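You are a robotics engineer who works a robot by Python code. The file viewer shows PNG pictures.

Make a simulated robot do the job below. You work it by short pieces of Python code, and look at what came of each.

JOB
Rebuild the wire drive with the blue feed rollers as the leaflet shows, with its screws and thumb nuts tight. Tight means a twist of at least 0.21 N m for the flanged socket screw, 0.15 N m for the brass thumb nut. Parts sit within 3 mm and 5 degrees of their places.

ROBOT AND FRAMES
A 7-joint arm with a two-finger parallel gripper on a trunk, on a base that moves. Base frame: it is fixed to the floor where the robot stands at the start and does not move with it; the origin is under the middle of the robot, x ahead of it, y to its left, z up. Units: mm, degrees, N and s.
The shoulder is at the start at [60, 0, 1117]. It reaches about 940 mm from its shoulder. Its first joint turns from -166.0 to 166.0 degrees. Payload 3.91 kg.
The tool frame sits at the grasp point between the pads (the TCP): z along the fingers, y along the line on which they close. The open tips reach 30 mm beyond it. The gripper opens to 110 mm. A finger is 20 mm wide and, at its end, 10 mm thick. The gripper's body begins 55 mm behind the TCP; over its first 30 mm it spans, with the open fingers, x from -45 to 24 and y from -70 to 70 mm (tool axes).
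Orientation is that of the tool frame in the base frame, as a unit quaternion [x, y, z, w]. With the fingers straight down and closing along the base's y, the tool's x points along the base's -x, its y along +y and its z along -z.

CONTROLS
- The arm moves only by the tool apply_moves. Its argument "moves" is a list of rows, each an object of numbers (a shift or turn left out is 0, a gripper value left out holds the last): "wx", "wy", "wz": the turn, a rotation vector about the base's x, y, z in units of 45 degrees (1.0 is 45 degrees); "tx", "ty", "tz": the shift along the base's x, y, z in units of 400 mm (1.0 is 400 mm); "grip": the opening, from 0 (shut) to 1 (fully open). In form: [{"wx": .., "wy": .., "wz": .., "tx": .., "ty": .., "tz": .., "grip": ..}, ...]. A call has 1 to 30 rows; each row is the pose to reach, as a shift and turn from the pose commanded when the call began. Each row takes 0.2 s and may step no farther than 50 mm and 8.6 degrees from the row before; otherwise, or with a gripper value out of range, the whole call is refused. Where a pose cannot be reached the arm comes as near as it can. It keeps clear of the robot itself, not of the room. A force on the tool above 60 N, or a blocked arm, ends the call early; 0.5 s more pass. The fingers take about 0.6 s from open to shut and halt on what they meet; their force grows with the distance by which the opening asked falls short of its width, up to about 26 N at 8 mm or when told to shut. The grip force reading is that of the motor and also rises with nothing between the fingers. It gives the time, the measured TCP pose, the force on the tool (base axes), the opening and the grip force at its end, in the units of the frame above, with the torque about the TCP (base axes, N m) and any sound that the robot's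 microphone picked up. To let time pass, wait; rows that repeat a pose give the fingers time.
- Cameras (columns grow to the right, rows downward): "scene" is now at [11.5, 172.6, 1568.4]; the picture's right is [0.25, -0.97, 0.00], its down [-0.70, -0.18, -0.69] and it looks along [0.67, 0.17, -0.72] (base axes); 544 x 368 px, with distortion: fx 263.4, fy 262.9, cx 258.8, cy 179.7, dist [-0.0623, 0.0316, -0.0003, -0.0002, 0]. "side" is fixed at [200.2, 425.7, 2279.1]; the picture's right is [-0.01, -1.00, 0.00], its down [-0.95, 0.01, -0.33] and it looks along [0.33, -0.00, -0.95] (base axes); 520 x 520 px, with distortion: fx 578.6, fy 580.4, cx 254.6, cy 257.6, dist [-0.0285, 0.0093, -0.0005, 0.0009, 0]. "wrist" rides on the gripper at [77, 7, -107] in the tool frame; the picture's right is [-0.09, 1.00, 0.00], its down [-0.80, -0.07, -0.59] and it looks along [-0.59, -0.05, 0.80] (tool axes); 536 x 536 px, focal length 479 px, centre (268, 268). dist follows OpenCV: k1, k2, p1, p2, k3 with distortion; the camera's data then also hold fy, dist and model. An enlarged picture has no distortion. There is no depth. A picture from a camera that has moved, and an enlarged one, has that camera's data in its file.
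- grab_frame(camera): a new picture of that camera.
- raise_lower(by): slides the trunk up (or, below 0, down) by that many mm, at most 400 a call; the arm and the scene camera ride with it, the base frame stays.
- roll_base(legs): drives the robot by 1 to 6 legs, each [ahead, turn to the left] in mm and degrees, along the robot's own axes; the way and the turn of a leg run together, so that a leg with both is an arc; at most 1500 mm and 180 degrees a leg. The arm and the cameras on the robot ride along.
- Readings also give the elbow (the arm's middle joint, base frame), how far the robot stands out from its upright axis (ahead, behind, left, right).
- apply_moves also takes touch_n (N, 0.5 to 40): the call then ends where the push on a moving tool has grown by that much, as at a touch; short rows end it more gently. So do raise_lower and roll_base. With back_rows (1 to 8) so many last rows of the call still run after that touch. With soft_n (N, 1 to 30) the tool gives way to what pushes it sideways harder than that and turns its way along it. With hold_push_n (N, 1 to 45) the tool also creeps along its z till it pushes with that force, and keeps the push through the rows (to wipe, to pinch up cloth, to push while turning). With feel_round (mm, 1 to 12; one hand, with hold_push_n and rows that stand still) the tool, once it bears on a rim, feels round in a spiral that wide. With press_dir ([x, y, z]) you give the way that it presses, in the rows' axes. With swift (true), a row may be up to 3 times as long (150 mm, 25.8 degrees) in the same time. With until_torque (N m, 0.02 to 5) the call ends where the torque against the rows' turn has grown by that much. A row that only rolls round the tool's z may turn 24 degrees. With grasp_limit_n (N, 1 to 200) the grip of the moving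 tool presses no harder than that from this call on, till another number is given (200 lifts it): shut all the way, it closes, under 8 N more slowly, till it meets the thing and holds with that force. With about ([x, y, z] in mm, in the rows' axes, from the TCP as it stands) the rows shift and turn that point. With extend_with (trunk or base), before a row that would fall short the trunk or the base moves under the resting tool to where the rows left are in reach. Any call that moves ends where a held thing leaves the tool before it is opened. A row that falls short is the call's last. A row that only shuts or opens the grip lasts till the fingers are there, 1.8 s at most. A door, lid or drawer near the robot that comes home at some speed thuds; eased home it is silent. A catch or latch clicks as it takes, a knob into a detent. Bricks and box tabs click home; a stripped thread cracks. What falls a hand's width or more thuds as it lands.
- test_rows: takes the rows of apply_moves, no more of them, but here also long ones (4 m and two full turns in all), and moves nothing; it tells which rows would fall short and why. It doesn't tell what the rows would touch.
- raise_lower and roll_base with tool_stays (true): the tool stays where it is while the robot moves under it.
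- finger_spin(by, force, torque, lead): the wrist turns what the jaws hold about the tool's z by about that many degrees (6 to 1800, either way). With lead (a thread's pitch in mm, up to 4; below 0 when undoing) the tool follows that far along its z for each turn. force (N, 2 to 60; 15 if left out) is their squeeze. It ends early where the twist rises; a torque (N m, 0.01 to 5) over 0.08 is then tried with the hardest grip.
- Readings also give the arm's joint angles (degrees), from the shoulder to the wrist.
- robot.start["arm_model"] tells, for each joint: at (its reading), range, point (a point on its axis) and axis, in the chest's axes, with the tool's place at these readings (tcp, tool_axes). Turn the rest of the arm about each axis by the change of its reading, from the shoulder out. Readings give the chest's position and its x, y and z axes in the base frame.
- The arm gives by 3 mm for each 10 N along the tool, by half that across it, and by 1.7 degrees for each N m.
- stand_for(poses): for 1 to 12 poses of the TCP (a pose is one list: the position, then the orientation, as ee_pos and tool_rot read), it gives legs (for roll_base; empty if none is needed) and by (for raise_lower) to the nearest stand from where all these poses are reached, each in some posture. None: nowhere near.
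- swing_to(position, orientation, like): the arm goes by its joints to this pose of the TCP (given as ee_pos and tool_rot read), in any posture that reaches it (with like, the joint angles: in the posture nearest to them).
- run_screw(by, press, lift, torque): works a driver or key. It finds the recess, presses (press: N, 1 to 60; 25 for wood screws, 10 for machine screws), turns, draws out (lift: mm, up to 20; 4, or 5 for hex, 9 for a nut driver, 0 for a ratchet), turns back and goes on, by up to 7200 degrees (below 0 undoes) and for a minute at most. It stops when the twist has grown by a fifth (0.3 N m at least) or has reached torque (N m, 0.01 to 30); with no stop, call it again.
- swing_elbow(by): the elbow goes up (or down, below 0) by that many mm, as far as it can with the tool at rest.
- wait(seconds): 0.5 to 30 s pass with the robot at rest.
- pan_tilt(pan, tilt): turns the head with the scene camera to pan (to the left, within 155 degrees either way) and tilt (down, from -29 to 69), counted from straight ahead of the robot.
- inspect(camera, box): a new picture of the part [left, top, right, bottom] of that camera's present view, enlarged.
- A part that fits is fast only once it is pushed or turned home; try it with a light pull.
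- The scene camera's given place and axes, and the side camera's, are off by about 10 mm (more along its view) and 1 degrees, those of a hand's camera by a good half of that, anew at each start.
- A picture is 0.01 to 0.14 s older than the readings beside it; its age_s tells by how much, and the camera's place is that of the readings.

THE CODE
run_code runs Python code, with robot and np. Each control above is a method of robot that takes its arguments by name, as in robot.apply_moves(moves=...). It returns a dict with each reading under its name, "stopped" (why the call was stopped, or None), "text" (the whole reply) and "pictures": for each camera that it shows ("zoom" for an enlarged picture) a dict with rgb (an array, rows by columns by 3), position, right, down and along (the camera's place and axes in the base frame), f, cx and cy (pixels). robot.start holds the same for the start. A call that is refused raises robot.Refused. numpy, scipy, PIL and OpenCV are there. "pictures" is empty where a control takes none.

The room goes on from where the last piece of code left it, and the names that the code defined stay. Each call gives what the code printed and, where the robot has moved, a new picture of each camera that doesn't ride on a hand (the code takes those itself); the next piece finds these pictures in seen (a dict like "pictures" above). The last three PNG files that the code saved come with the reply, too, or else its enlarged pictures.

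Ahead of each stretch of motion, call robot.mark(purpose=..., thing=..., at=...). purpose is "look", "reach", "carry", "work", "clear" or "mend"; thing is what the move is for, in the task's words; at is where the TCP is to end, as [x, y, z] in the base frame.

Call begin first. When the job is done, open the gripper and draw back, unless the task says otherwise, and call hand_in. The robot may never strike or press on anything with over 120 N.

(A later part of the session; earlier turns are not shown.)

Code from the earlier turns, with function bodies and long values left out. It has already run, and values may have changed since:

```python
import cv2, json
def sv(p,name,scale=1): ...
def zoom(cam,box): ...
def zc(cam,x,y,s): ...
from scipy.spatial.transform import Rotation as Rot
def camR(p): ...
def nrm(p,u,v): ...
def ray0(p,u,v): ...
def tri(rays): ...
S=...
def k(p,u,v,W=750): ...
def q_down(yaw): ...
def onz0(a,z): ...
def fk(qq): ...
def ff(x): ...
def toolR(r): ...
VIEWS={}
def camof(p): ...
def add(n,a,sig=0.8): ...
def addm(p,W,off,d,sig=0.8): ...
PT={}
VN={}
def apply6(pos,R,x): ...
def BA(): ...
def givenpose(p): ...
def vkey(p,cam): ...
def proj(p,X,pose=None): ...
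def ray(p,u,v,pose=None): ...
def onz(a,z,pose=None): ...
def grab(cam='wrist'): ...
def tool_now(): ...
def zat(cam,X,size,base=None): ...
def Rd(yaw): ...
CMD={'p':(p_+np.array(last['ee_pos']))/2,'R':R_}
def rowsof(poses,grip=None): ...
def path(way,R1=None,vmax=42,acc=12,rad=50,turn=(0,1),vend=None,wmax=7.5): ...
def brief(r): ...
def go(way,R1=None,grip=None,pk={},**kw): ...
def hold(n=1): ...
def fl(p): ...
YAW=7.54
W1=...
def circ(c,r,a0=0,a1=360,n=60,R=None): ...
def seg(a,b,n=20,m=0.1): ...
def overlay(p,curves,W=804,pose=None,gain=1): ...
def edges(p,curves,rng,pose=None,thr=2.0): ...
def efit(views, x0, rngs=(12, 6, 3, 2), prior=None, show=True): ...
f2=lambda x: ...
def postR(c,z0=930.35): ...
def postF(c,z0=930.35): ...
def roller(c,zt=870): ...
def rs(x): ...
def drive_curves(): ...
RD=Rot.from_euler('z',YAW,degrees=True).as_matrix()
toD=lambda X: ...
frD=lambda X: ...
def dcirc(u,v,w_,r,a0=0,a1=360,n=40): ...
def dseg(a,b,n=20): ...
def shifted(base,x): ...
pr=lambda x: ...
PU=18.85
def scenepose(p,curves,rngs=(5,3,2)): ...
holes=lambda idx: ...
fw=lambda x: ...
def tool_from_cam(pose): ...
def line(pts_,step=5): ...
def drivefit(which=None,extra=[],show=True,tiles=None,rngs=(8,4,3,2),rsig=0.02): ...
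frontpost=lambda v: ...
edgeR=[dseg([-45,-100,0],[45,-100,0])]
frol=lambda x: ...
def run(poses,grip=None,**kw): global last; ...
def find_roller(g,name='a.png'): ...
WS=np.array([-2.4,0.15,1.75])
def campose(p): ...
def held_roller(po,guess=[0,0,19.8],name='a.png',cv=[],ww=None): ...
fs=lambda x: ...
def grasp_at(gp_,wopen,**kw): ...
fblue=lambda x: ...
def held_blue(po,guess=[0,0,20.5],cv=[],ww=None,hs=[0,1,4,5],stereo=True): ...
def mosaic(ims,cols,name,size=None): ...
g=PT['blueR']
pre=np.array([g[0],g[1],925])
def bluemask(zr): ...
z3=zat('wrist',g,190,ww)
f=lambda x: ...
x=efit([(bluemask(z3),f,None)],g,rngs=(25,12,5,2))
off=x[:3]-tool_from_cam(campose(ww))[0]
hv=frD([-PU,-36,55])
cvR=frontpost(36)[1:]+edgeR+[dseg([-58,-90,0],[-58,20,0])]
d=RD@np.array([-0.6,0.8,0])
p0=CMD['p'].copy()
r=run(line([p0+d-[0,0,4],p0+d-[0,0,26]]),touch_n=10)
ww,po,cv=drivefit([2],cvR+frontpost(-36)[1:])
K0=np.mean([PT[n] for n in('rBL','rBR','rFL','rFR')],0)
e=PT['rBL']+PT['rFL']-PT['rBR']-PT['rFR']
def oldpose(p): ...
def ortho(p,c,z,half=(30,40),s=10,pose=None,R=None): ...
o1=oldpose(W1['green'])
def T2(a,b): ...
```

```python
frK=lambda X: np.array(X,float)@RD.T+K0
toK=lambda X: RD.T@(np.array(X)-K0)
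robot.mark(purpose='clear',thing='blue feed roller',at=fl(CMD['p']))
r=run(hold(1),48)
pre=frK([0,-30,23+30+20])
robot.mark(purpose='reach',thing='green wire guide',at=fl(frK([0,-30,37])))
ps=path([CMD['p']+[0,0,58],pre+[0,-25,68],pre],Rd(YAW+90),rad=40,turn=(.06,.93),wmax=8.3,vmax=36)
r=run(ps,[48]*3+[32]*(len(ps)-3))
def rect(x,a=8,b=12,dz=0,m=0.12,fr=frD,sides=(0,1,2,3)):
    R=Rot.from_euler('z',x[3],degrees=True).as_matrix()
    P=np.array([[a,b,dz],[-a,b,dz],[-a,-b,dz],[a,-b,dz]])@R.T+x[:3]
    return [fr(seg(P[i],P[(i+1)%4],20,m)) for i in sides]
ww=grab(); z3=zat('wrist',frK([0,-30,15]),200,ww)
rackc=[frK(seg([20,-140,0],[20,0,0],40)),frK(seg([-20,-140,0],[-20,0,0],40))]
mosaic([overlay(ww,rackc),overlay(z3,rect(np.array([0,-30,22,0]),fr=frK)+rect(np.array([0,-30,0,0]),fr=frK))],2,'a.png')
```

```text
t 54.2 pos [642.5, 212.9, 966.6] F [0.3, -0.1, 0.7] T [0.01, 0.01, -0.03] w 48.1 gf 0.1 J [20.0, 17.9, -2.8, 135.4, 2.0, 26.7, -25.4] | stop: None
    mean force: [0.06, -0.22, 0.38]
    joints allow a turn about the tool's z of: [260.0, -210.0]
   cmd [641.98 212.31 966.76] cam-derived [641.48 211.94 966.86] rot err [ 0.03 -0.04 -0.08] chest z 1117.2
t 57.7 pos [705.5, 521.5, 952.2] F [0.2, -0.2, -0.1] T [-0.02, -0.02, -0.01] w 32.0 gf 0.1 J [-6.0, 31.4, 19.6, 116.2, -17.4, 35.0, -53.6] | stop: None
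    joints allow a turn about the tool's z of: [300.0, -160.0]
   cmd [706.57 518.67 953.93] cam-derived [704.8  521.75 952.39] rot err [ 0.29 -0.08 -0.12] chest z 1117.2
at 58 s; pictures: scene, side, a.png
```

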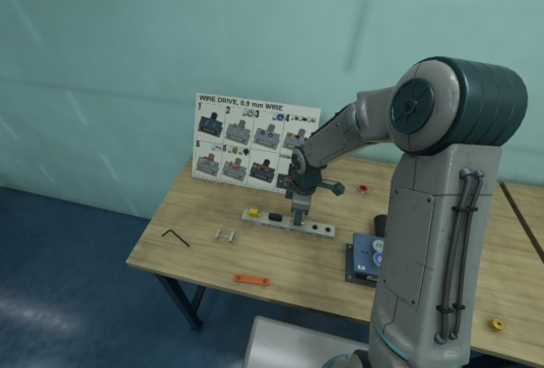

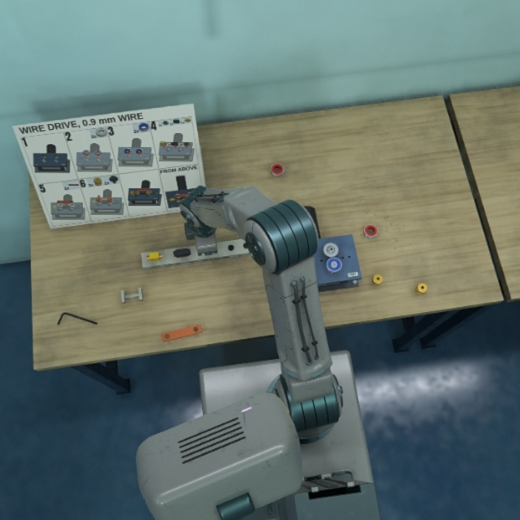

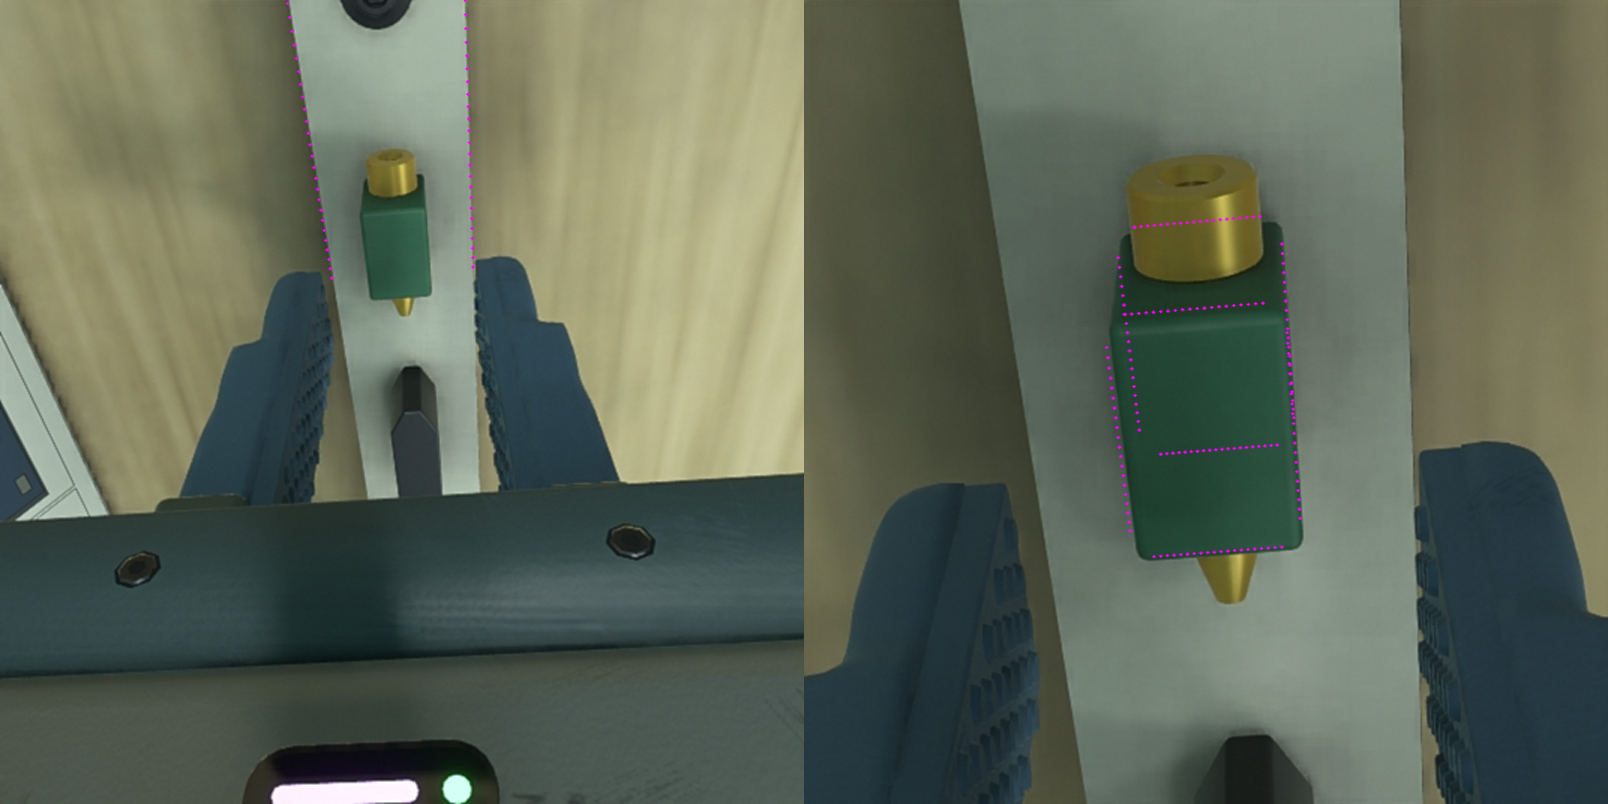

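```python
tp,tR=tool_from_cam(campose(ww))
tgt=frK([-0.3,-29.6,37]); gp_=tgt+0.5*(CMD['p']-tp)
r=go([gp_],pk=dict(acc=9))
ww=grab(); z3=zoom('wrist',[175,120,365,310]); po=campose(ww)
fb=lambda x:rect(x,x[4],x[5],fr=frK,sides=(0,1,3))+[c[[0,1,2]] for c in rect(x,x[4],x[5],dz=-x[6],fr=frK,sides=(2,),m=.04)]
x=efit([(z3,lambda x:rect(np.r_[x[:2],22,x[2]],8,12,fr=frK,sides=(0,1,3)),po)],[0,-30,0],rngs=(20,10,4,2))
tp,tR=tool_from_cam(po); print('in tool',tR.T@(frK([x[0],x[1],22])-tp))
xx=np.r_[x[:2],22,x[2]]
mosaic([overlay(ww,rackc),overlay(z3,rect(xx,fr=frK)+rect(xx,dz=-22,fr=frK,sides=(2,)))],2,'a.png')
```

```text
t 58.8 pos [706.9, 517.3, 918.8] F [0.2, 0.4, -0.2] T [-0.02, 0.01, -0.05] w 32.0 gf 0.1 J [-7.1, 35.4, 17.5, 116.7, -19.6, 30.5, -52.3] | stop: None
    joints allow a turn about the tool's z of: [300.0, -160.0]
   cmd [707.1  517.49 918.7 ] cam-derived [707.75 517.4  918.55] rot err [ 0.26 -0.08 -0.14] chest z 1117.2
fit [  1.32 -29.37  -0.03] n 60 inl 1.0 med 0.35
in tool [-1.98 -0.29 15.63]
at 59 s; pictures: scene, side, a.png
```

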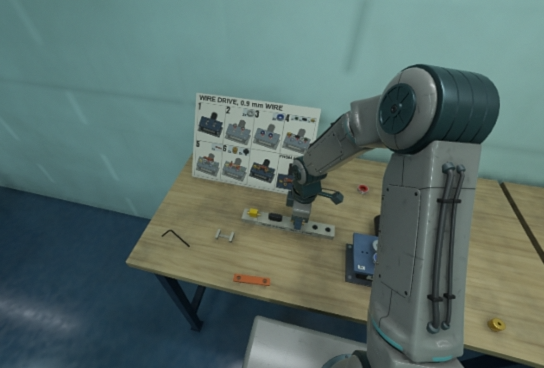

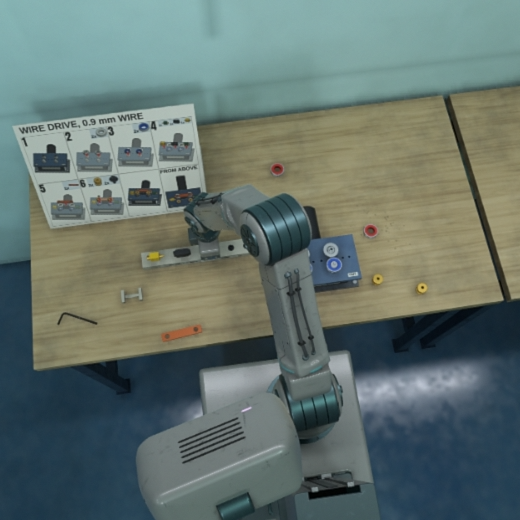

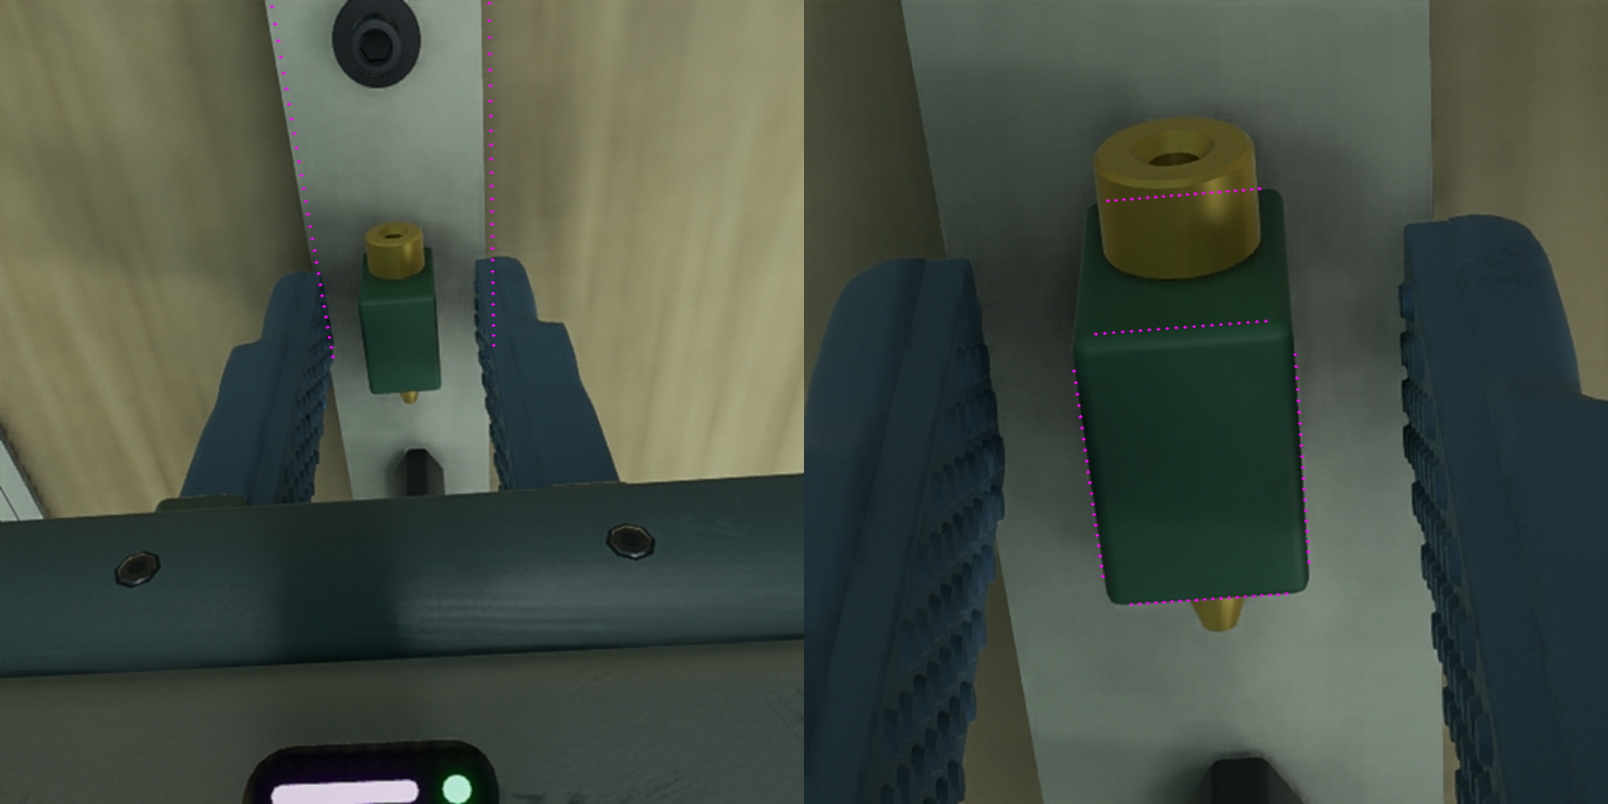

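```python
r=run(hold(1),0)
assert 12<r['width']<18
gz=zoom('wrist',[175,120,365,310]); gpo=campose(gz); gw=grab()
hv=frD([0,-74,37.6+15])
robot.mark(purpose='carry',thing='green wire guide',at=fl(frD([0,-74,37.6])))
def lift_path(way,R1=None,first=(4,11),**pk):
    p0=CMD['p'].copy(); pre_=[(p0+[0,0,h],CMD['R']) for h in first]
    CMD['p']=pre_[-1][0]
    try: ps=path(way,R1,**pk)
    finally: CMD['p']=p0
    return pre_+ps
r=run(lift_path([CMD['p']+[0,0,112],hv+[0,0,42],hv],rad=40))
ww=grab(); 
mosaic([overlay(ww,drive_curves()+edgeR),zat('scene',frD([0,-72,15]),90)],2,'a.png',900)
```

```text
t 59.4 pos [706.5, 517.7, 918.9] F [1.2, -0.1, 0.6] T [0.0, -0.02, 0.01] w 14.9 gf 26.0 J [-7.2, 35.3, 17.5, 116.8, -19.7, 30.4, -52.2] | stop: None
    mean force: [0.25, -0.27, 0.14]
    joints allow a turn about the tool's z of: [300.0, -160.0]
   cmd [707.1  517.49 918.7 ] cam-derived [707.34 517.79 918.64] rot err [ 0.26 -0.14 -0.14] chest z 1117.2
t 63.1 pos [667.3, 175.2, 988.3] F [-0.2, -1.2, -0.3] T [-0.02, 0.01, 0.02] w 14.9 gf 25.7 J [38.3, 19.1, 13.0, 128.2, -7.5, 33.6, -110.6] | stop: None
    joints allow a turn about the tool's z of: [350.0, -120.0]
   cmd [666.35 176.39 984.71] cam-derived [666.93 174.72 988.57] rot err [ 0.12  0.14 -0.06] chest z 1117.2
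at 63 s; pictures: scene, side, a.png
```

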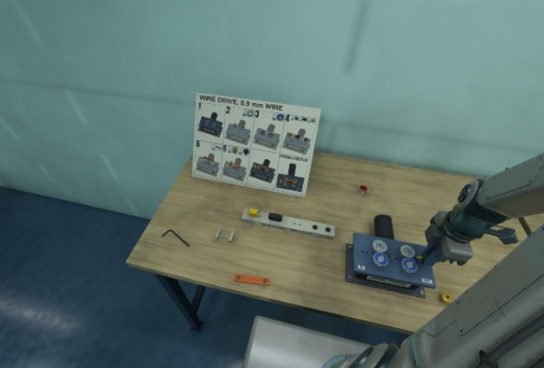

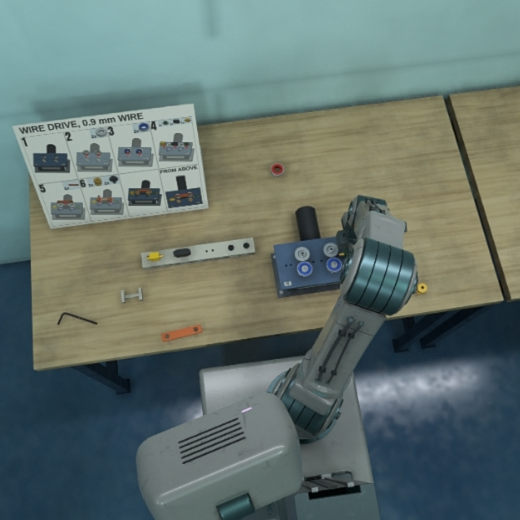

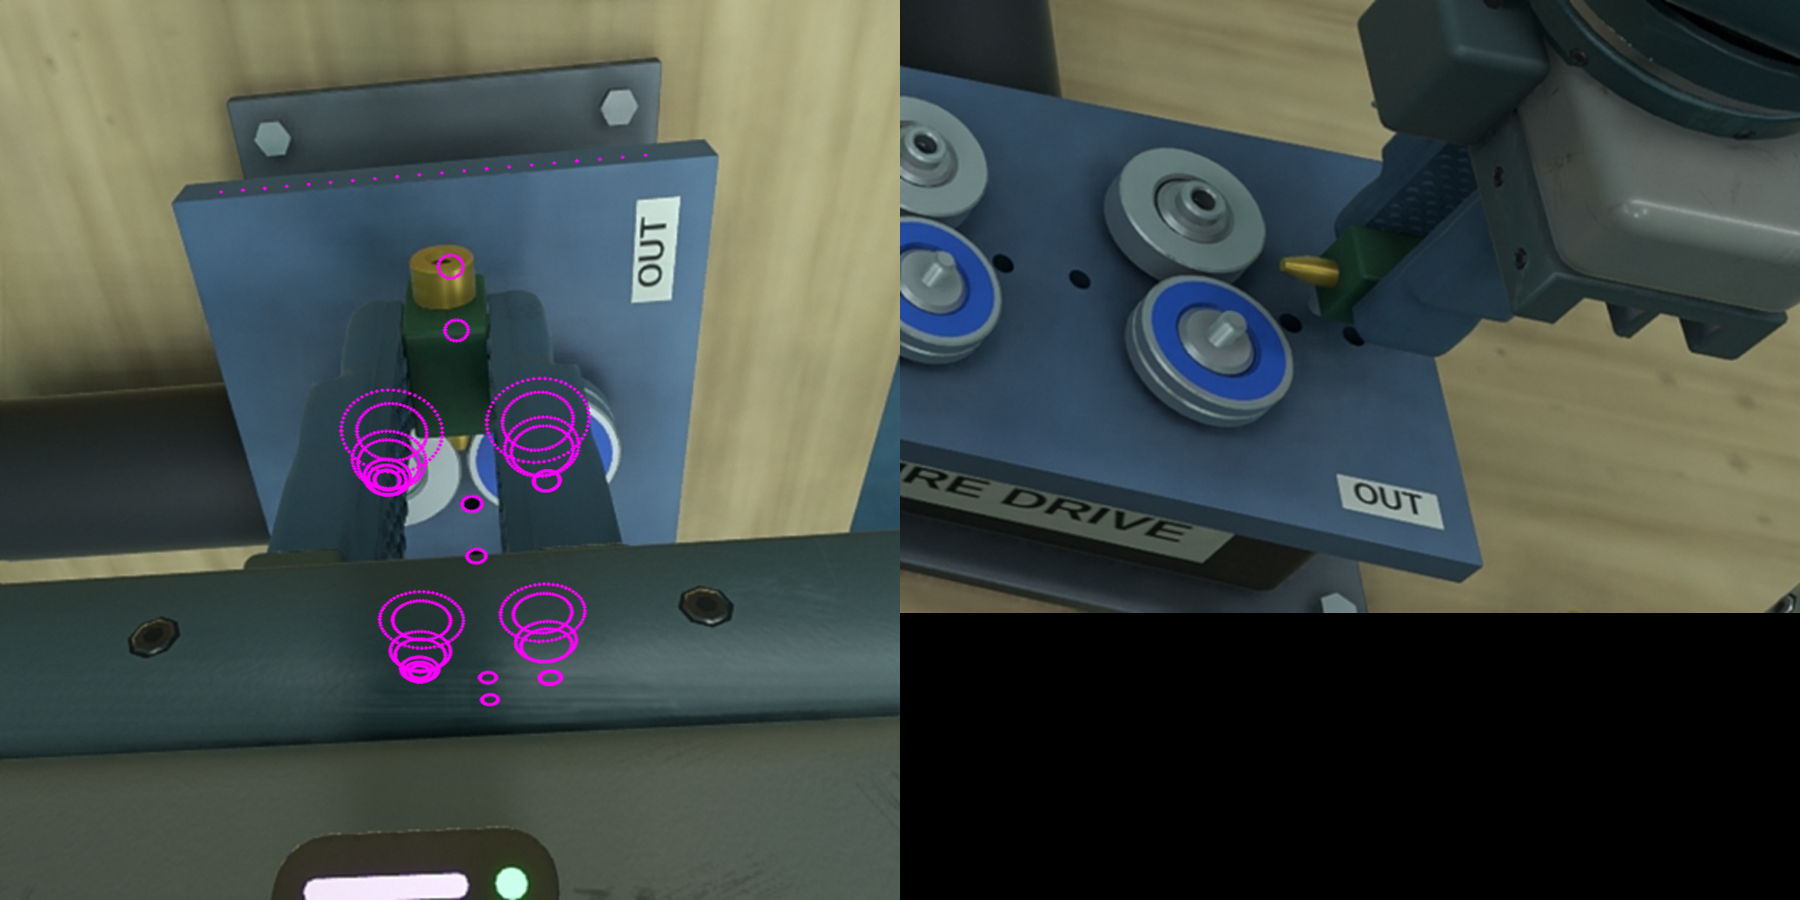

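```python
cvRe=[dseg([-55,-100,0],[55,-100,0],30),dseg([-58,-97,0],[-58,0,0],30),dseg([58,-97,0],[58,0,0],30)]
ww,po,cv=drivefit([3],cvRe,tiles=[[80,70,330,320],[220,70,470,320],[235,255,325,345]])
zr=zoom('wrist',[175,120,365,310]); tp,tR=tool_from_cam(po); print('tcp',tp,toD(tp))
g0=toD(tp+tR@[-1.98,0,15.6]); print('pred',g0)
cz=zat('scene',frD([0,-50,15]),90); sp=scenepose(cz,holes([2,3]))
def gbox(x,fr=frD): return rect(x,7.85,11.8,fr=fr,sides=(0,1,3))+rect(x,7.85,11.8,dz=-22,fr=fr,sides=(2,),m=.02)
x=efit([(zr,lambda x:rect(np.r_[x[:2],g0[2],x[2]],7.85,12,sides=(0,1,3)),po)],[g0[0],g0[1],0],rngs=(6,4,2))
xx=np.r_[x[:2],g0[2],x[2]]
kz=zat('scene',frK([0,-60,0]),90); sz=zat('side',frK([0,-60,0]),86)
for p in(kz,sz): efit([(p,lambda x:[frK(circ([x[0],x[1],0],2.8)),frK(circ([x[2],x[3],0],2.8)),frK(circ([x[4],x[5],1.5],9.5,-60,60))],None)],[0,-22,0,-38,0,-85],rngs=(4,3,2))
mosaic([overlay(ww,cv,pose=po),overlay(zr,gbox(xx),pose=po),overlay(cz,rect(xx)+rect(xx,dz=-22)+[dcirc(xx[0],xx[1]+8,xx[2]-22-6,2.5)],1608,pose=sp)[150:954,600:1404],overlay(gz,[])],2,'a.png')
```

```text
fit [-0.22 -0.78  0.78 -0.    0.   -0.05] n 352 inl 0.98 med 0.24
tcp [666.77 173.94 989.35] [  0.09 -76.48  57.24]
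pred [  0.06 -74.47  41.65]
fit [ 0.02 -0.  ] n 80 inl 0.97 med 0.24
fit [ -0.14 -75.12   0.35] n 58 inl 0.79 med 0.33
fit [ -0.2  -21.82  -0.17 -37.84  -1.72 -84.95] n 180 inl 0.99 med 0.25
fit [  0.   -21.74  -0.   -37.74  -1.37 -84.83] n 180 inl 0.98 med 0.26
at 63 s; pictures: a.png
```

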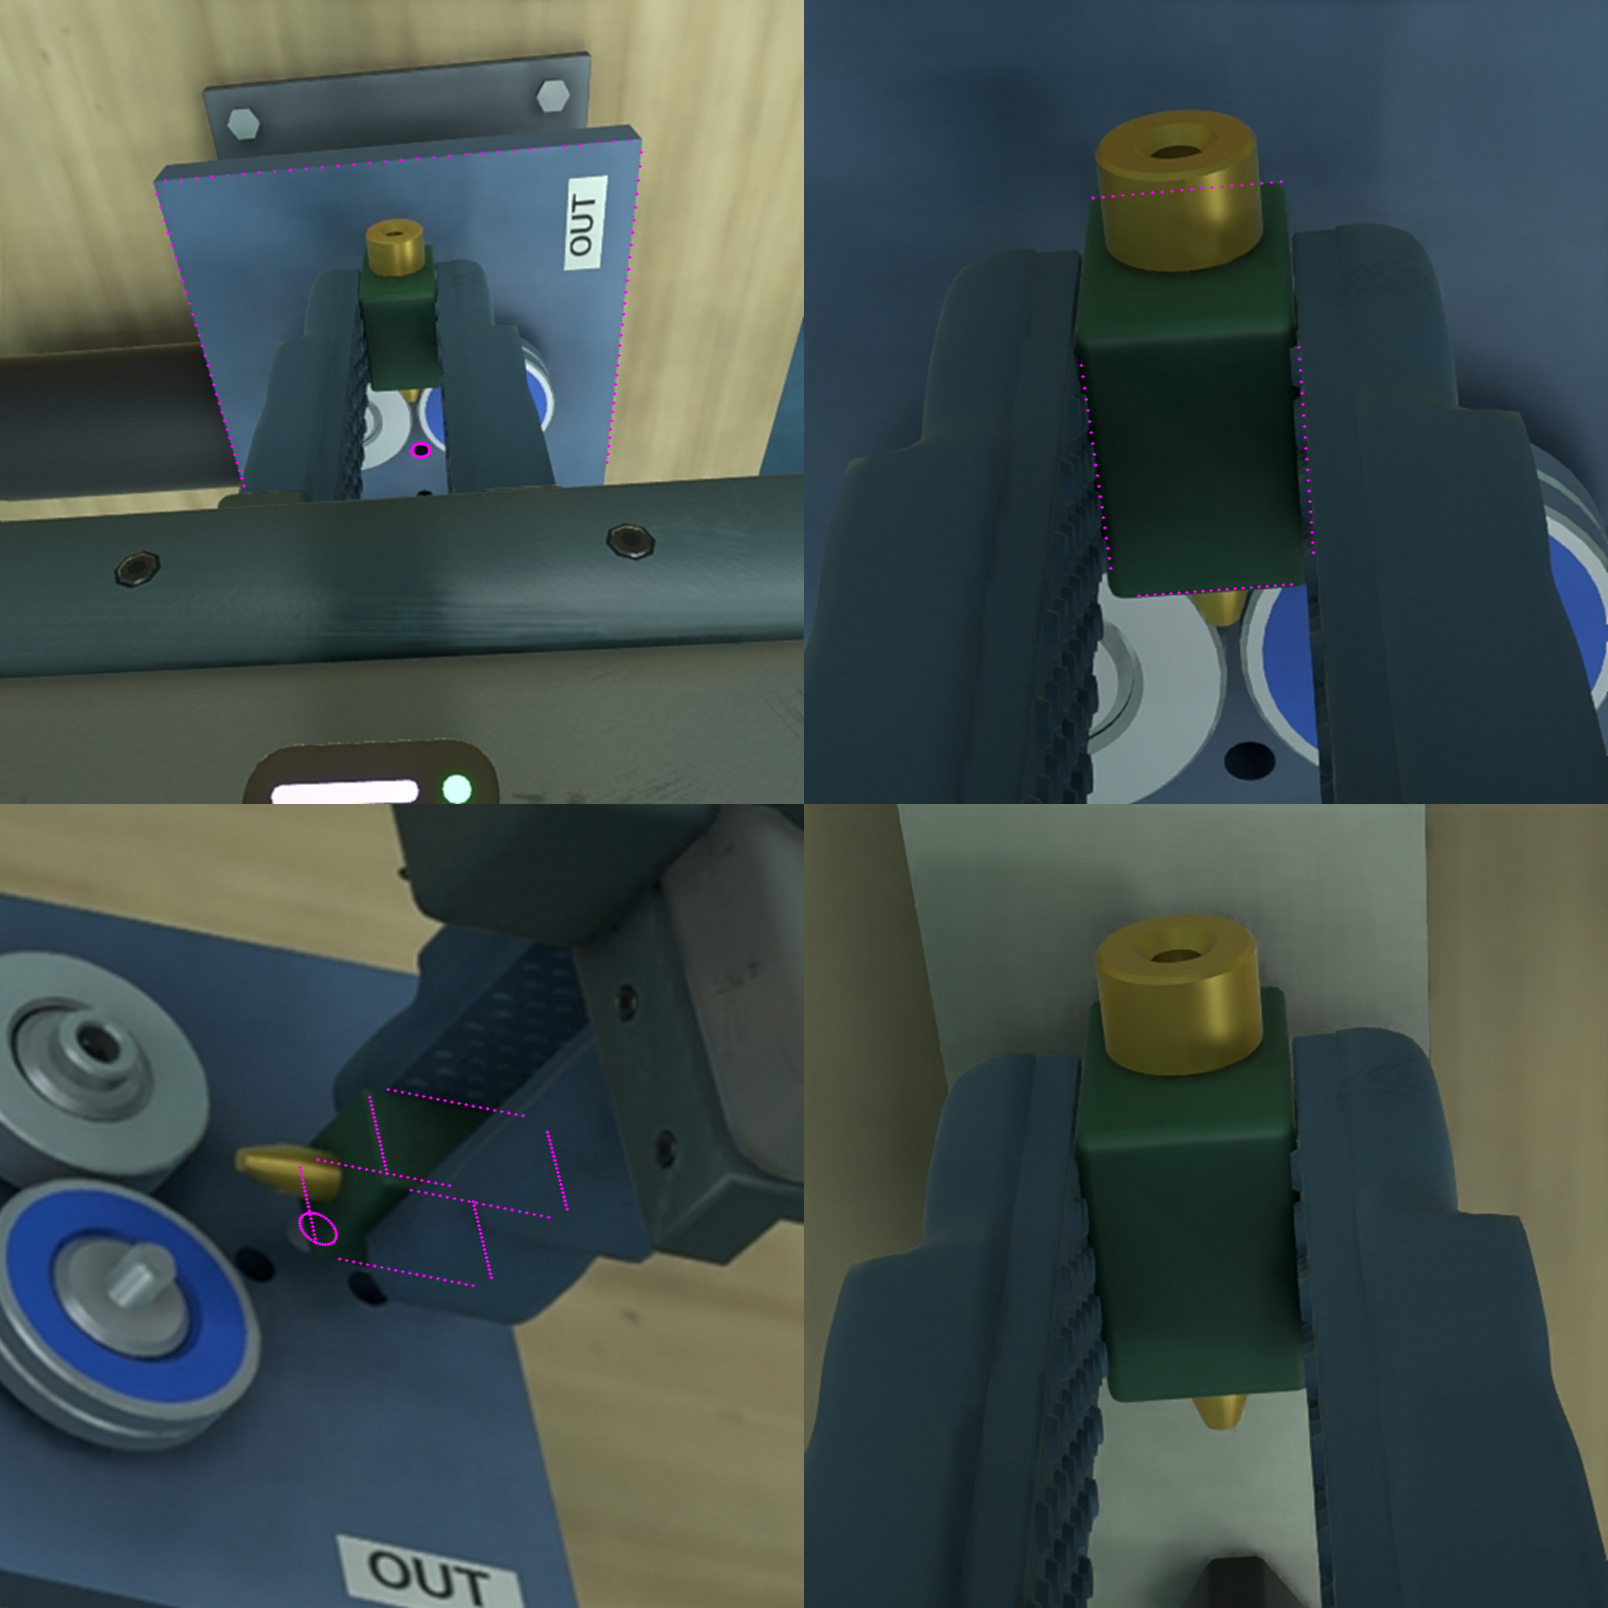

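```python
intool=tR.T@(frD(xx[:3])-tp); print(intool)
def where(intool,which,extra,tiles=None):
    global ww,po,cv
    ww,po,cv=drivefit(which,extra,tiles=tiles); tp,tR=tool_from_cam(po); X=toD(tp+tR@intool)
    print('part at',X,'yaw',np.degrees(np.arctan2(-tR[1,0],-tR[0,0]))-YAW); return X
TL=[[60,70,330,340],[220,70,490,340]]
d=RD@np.array([0.1,2.4,0]); p0=CMD['p'].copy()
r=run(line([p0+d-[0,0,6]],4))
X=where(intool,[3],cvRe,TL)
e=np.array([0-X[0],-72-X[1],0])
if np.linalg.norm(e)<1.3:
    d=RD@e*0.8; p0=CMD['p'].copy()
    r=run(line([p0+d-[0,0,1.5],p0+d-[0,0,X[2]-22+4]],4),touch_n=10)
    X=where(intool,[],cvRe,TL)
mosaic([overlay(ww,cv,pose=po),zat('scene',frD([0,-60,15]),90)],2,'a.png',800)
```

```text
[-1.33  0.2  15.6 ]
t 64.0 pos [667.4, 178.9, 981.4] F [0.3, 0.0, -0.6] T [0.01, 0.0, 0.02] w 14.9 gf 26.0 J [37.7, 19.7, 12.8, 128.9, -7.9, 32.3, -109.8] | stop: None
    joints allow a turn about the tool's z of: [350.0, -120.0]
   cmd [666.14 178.79 978.71] cam-derived [665.03 179.33 980.8 ] rot err [ 0.06  0.21 -0.17] chest z 1117.2
fit [ 0.59 -2.11  1.58  0.12  0.    0.05] n 312 inl 0.99 med 0.24
part at [ -0.91 -71.46  34.84] yaw 89.88766495849654
t 65.2 pos [667.1, 180.1, 979.1] F [-0.2, -0.6, 0.7] T [-0.01, -0.01, 0.01] w 14.9 gf 25.9 J [37.4, 20.1, 12.7, 128.8, -8.2, 31.9, -109.4] | stop: stopped in row 4: the force on the tool changed by as much as was asked; the commanded pose now lies on the row's line, as far along as the tool got
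    joints allow a turn about the tool's z of: [350.0, -120.0]
    stopped in row 4: the force on the tool changed by as much as was asked; the commanded pose now lies on the row's line, as far along as the tool got
   cmd [666.35 178.7  978.31] cam-derived [666.44 179.25 977.51] rot err [ 0.08  0.16 -0.18] chest z 1117.0
fit [ 0.57 -1.44  2.32  0.   -0.    0.08] n 191 inl 0.99 med 0.25
part at [  0.49 -71.31  32.14] yaw 89.90353828990656
at 65 s; pictures: scene, side, a.png
```

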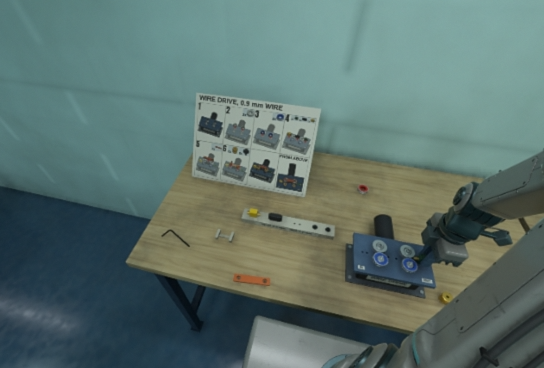

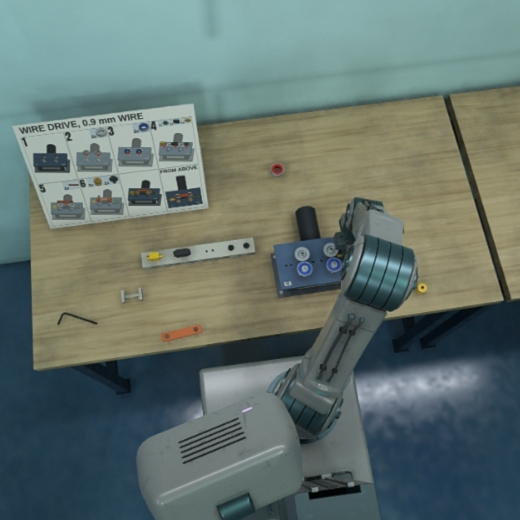

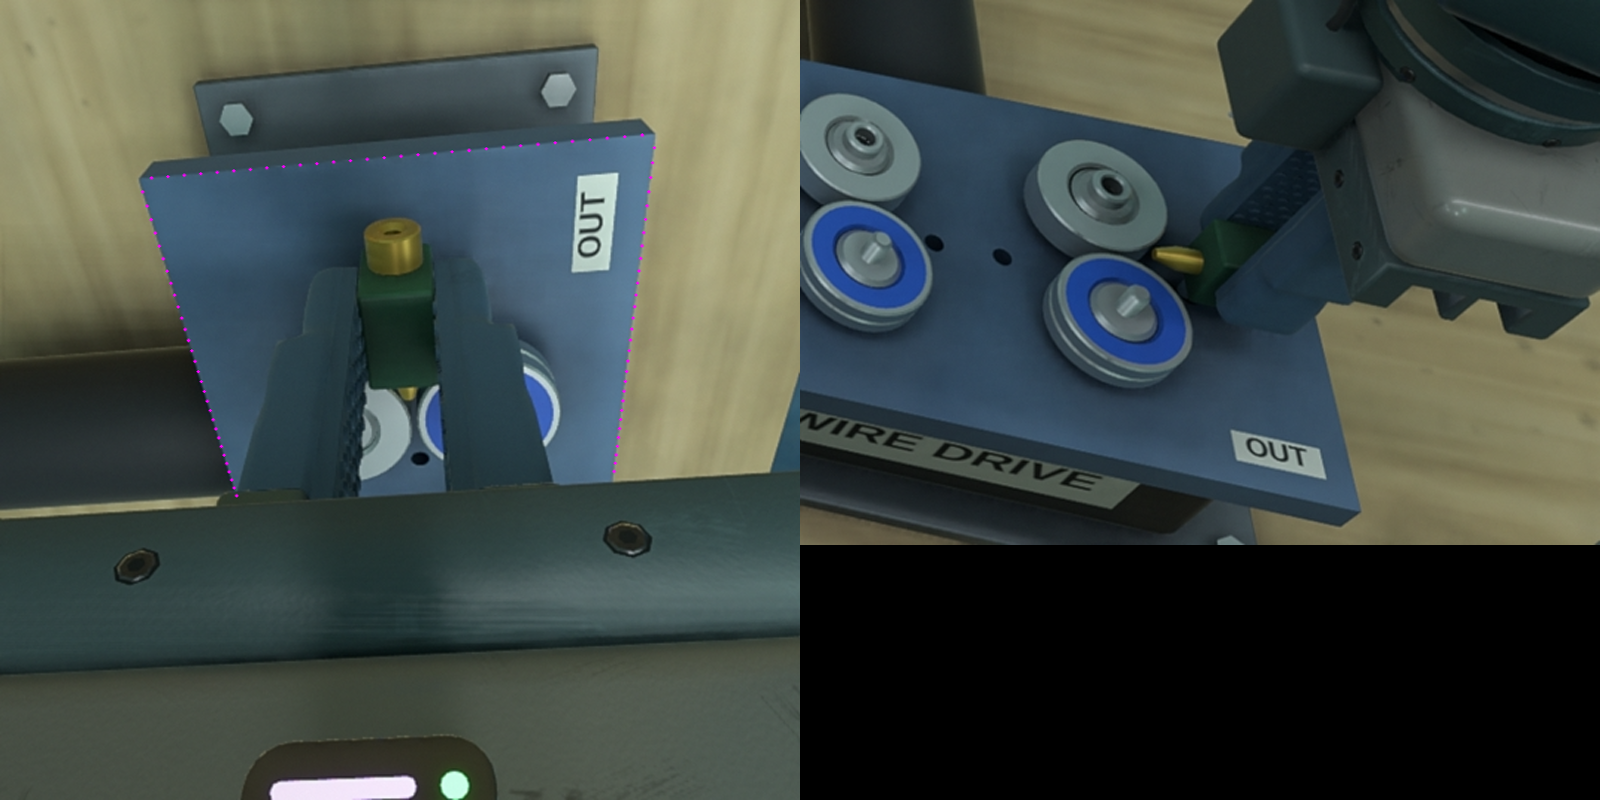

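```python
d=RD@np.array([-0.5,-0.8,0]); p0=CMD['p'].copy()
r=run(line([p0+d],0.5)+[(p0+d,CMD['R'])]*6,hold_push_n=6)
X=where(intool,[],cvRe,TL)
mosaic([overlay(ww,cv,pose=po),zat('scene',frD([0,-60,15]),90)],2,'a.png',800)
```

```text
t 67.3 pos [666.9, 177.5, 969.6] F [0.8, -3.1, 3.4] T [0.08, -0.04, 0.04] w 14.9 gf 25.7 J [37.4, 21.2, 12.5, 129.1, -8.6, 30.5, -109.3] | stop: None
    mean force: [0.41, -2.11, 1.28]
    joints allow a turn about the tool's z of: [350.0, -120.0]
    heard: snap
   cmd [665.96 177.84 970.87] cam-derived [666.34 177.94 972.14] rot err [ 0.18 -0.01 -0.17] chest z 1117.2
fit [-0.01 -1.55 -0.11  0.    0.    0.1 ] n 183 inl 0.99 med 0.25
part at [ -0.34 -72.62  24.33] yaw 89.92940632326743
at 67 s; pictures: scene, side, a.png
```

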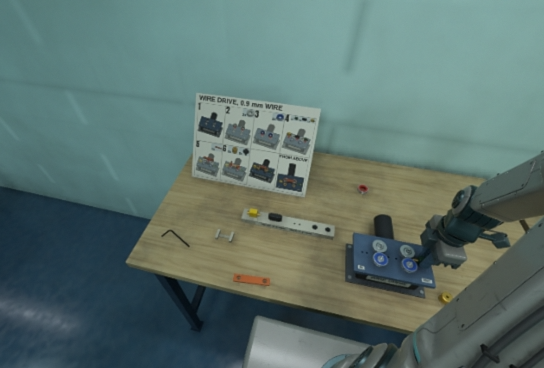

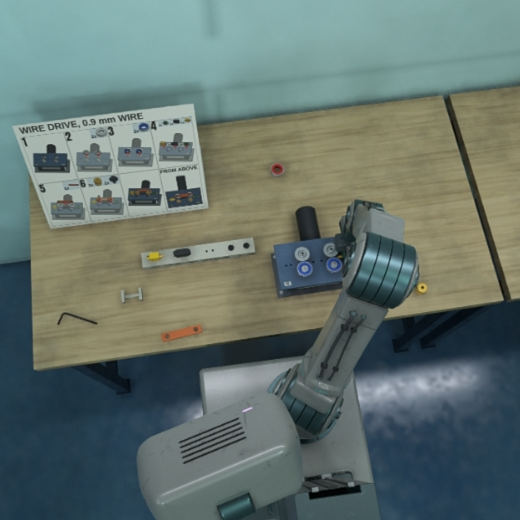

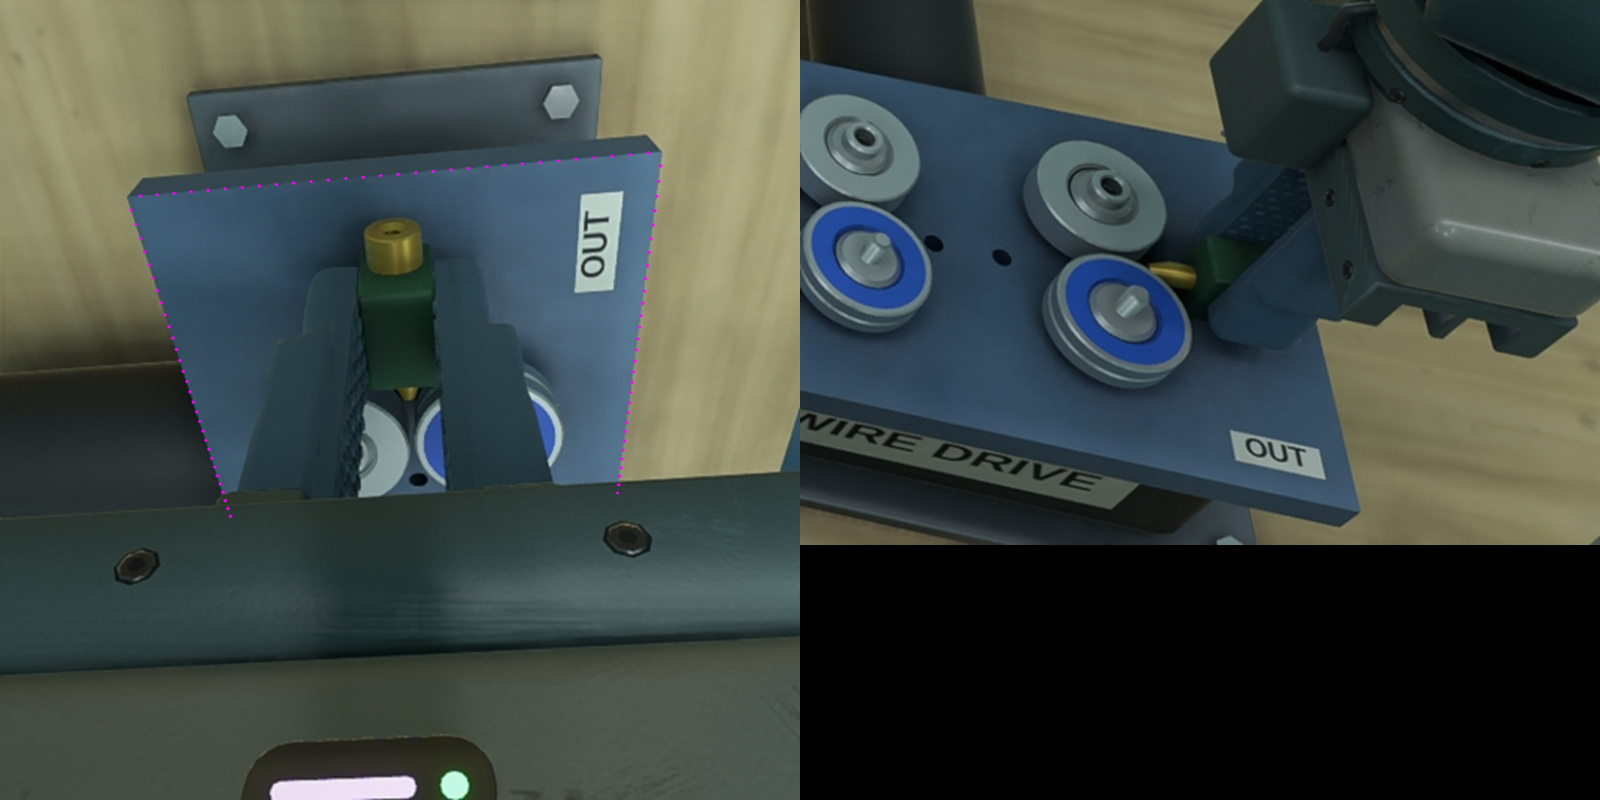

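```python
robot.mark(purpose='work',thing='green wire guide',at=fl(CMD['p']-[0,0,2.3]))
r=run(hold(5),hold_push_n=15)
X=where(intool,[],cvRe,TL)
zr=zoom('wrist',[175,120,365,310])
mosaic([overlay(zr,gbox(np.array([0,-72,22,0])),pose=po),zat('scene',frD([0,-60,15]),90)],2,'a.png',800)
```

```text
t 68.5 pos [666.9, 177.5, 969.6] F [-0.1, -3.3, 14.8] T [0.06, 0.0, 0.0] w 14.9 gf 26.1 J [37.4, 21.3, 12.5, 129.0, -8.7, 30.6, -109.3] | stop: None
    mean force: [-0.18, -3.0, 12.88]
    joints allow a turn about the tool's z of: [350.0, -120.0]
   cmd [665.96 177.84 970.87] cam-derived [666.33 177.94 972.14] rot err [ 0.18 -0.02 -0.14] chest z 1116.8
fit [-0.04 -1.56 -0.11  0.    0.    0.07] n 183 inl 0.99 med 0.23
part at [ -0.35 -72.62  24.32] yaw 89.92963343240523
at 69 s; pictures: scene, side, a.png
```

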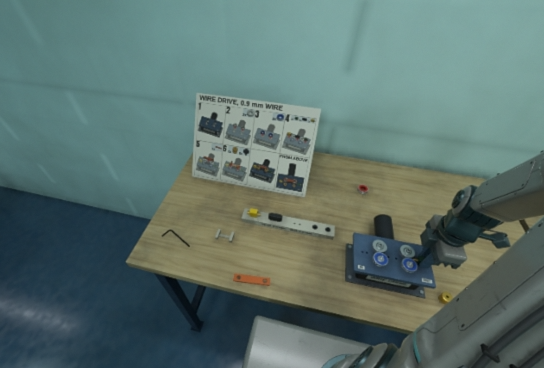

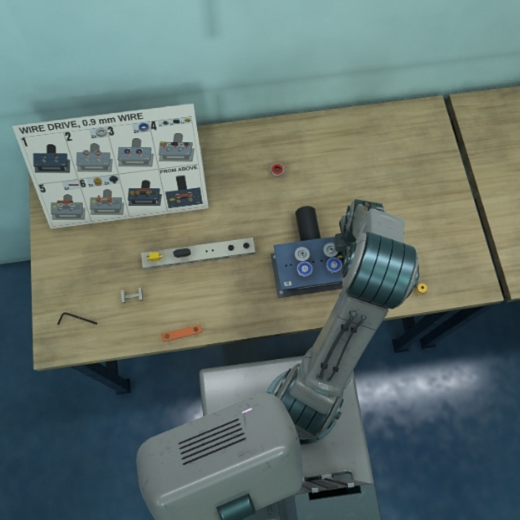

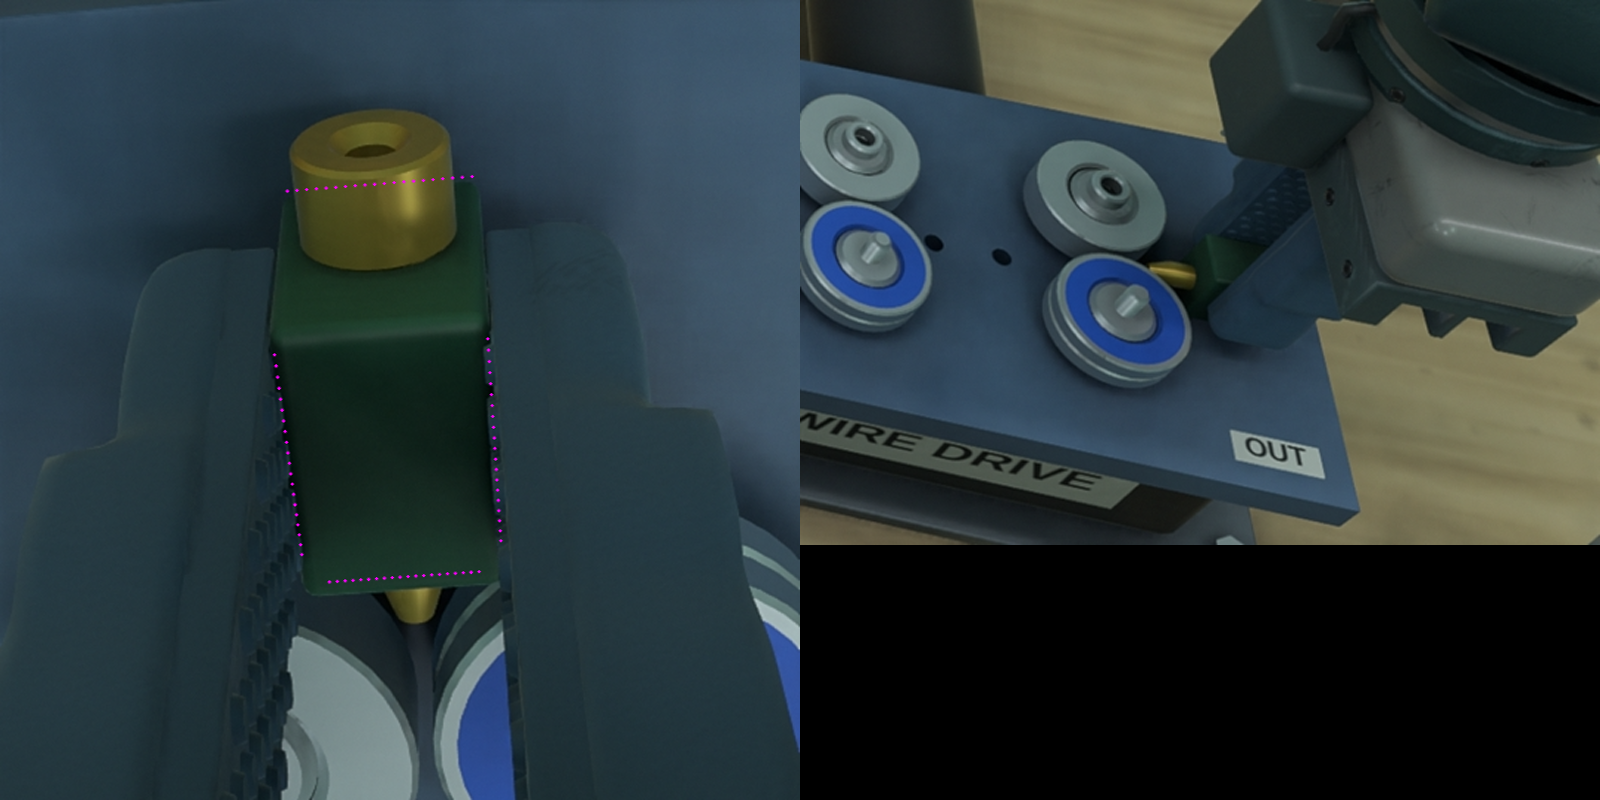

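```python
p0=CMD['p'].copy()
r=run([(p0+[0,0,3],CMD['R']),(p0+[0,0,4.5],CMD['R']),(p0+[0,0,4.5],CMD['R'])])
X=where(intool,[],cvRe,TL)
```

```text
t 69.2 pos [666.9, 177.5, 969.6] F [-1.8, -2.8, 4.3] T [0.01, 0.0, 0.06] w 14.9 gf 26.2 J [37.4, 21.2, 12.5, 129.0, -8.6, 30.7, -109.2] | stop: None
    joints allow a turn about the tool's z of: [350.0, -120.0]
   cmd [665.96 177.84 975.37] cam-derived [666.34 177.97 972.16] rot err [ 0.19  0.05 -0.17] chest z 1116.6
fit [ 0.05 -1.6  -0.13  0.    0.    0.1 ] n 183 inl 0.99 med 0.24
part at [ -0.32 -72.63  24.33] yaw 89.92978198243564
at 69 s; pictures: scene, side, 309_zoom.png, 310_zoom.png
```

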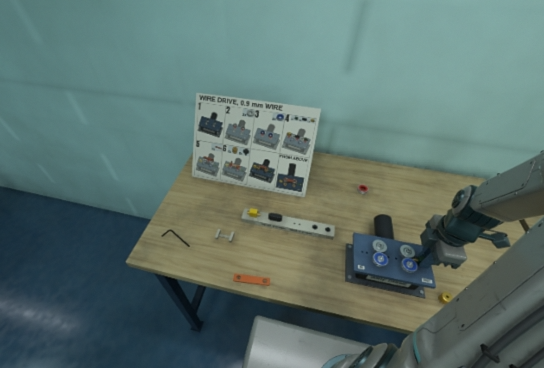

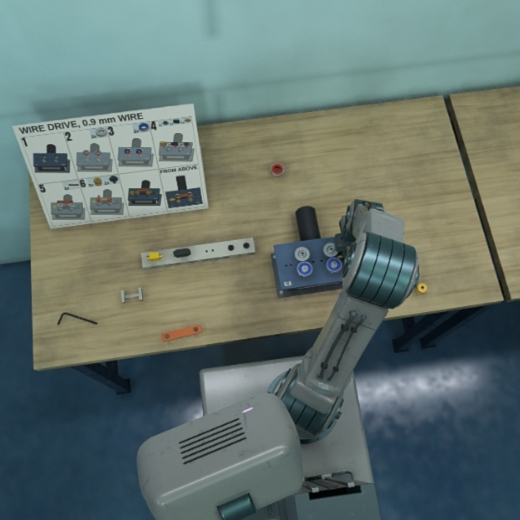

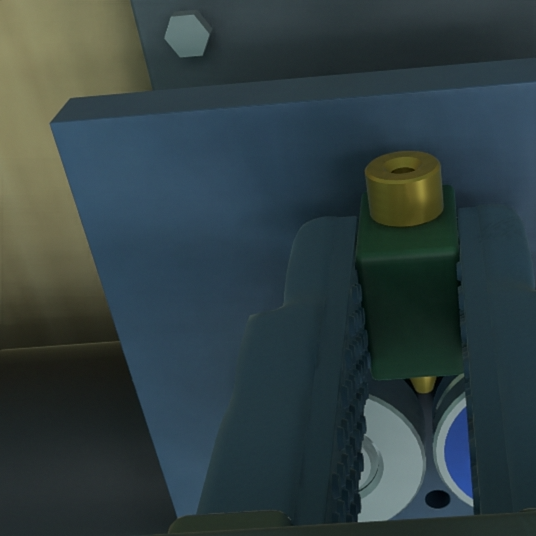

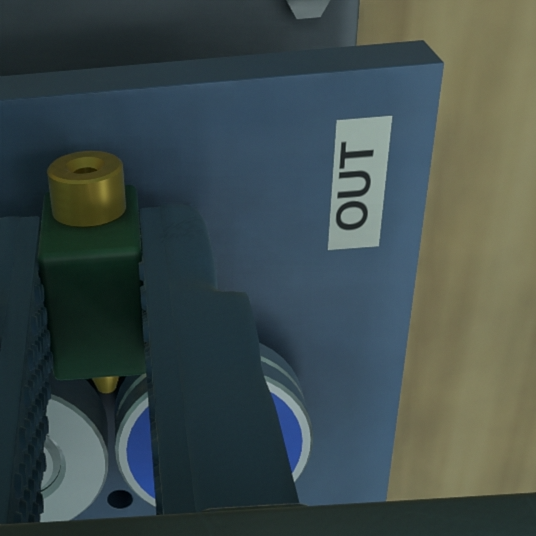

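```python
p0=CMD['p'].copy()
r=run([(p0+[0,0,3.3],CMD['R'])]*3)
X=where(intool,[],cvRe,TL); mosaic([ww],1,'a.png')
```

```text
t 69.9 pos [667.4, 178.5, 973.8] F [0.7, -3.8, -1.5] T [-0.12, 0.0, 0.02] w 14.9 gf 26.0 J [37.2, 20.9, 12.4, 128.9, -8.8, 31.1, -108.9] | stop: None
    mean force: [-0.39, -3.13, -3.28]
    joints allow a turn about the tool's z of: [350.0, -120.0]
    heard: pop
   cmd [665.96 177.84 978.67] cam-derived [666.61 177.1  972.74] rot err [-0.06  0.26 -0.07] chest z 1116.2
fit [ 0.06 -0.17  1.93  0.   -0.    0.  ] n 186 inl 1.0 med 0.25
part at [  0.11 -72.18  26.97] yaw 89.93220420748136
at 70 s; pictures: scene, side, a.png
```

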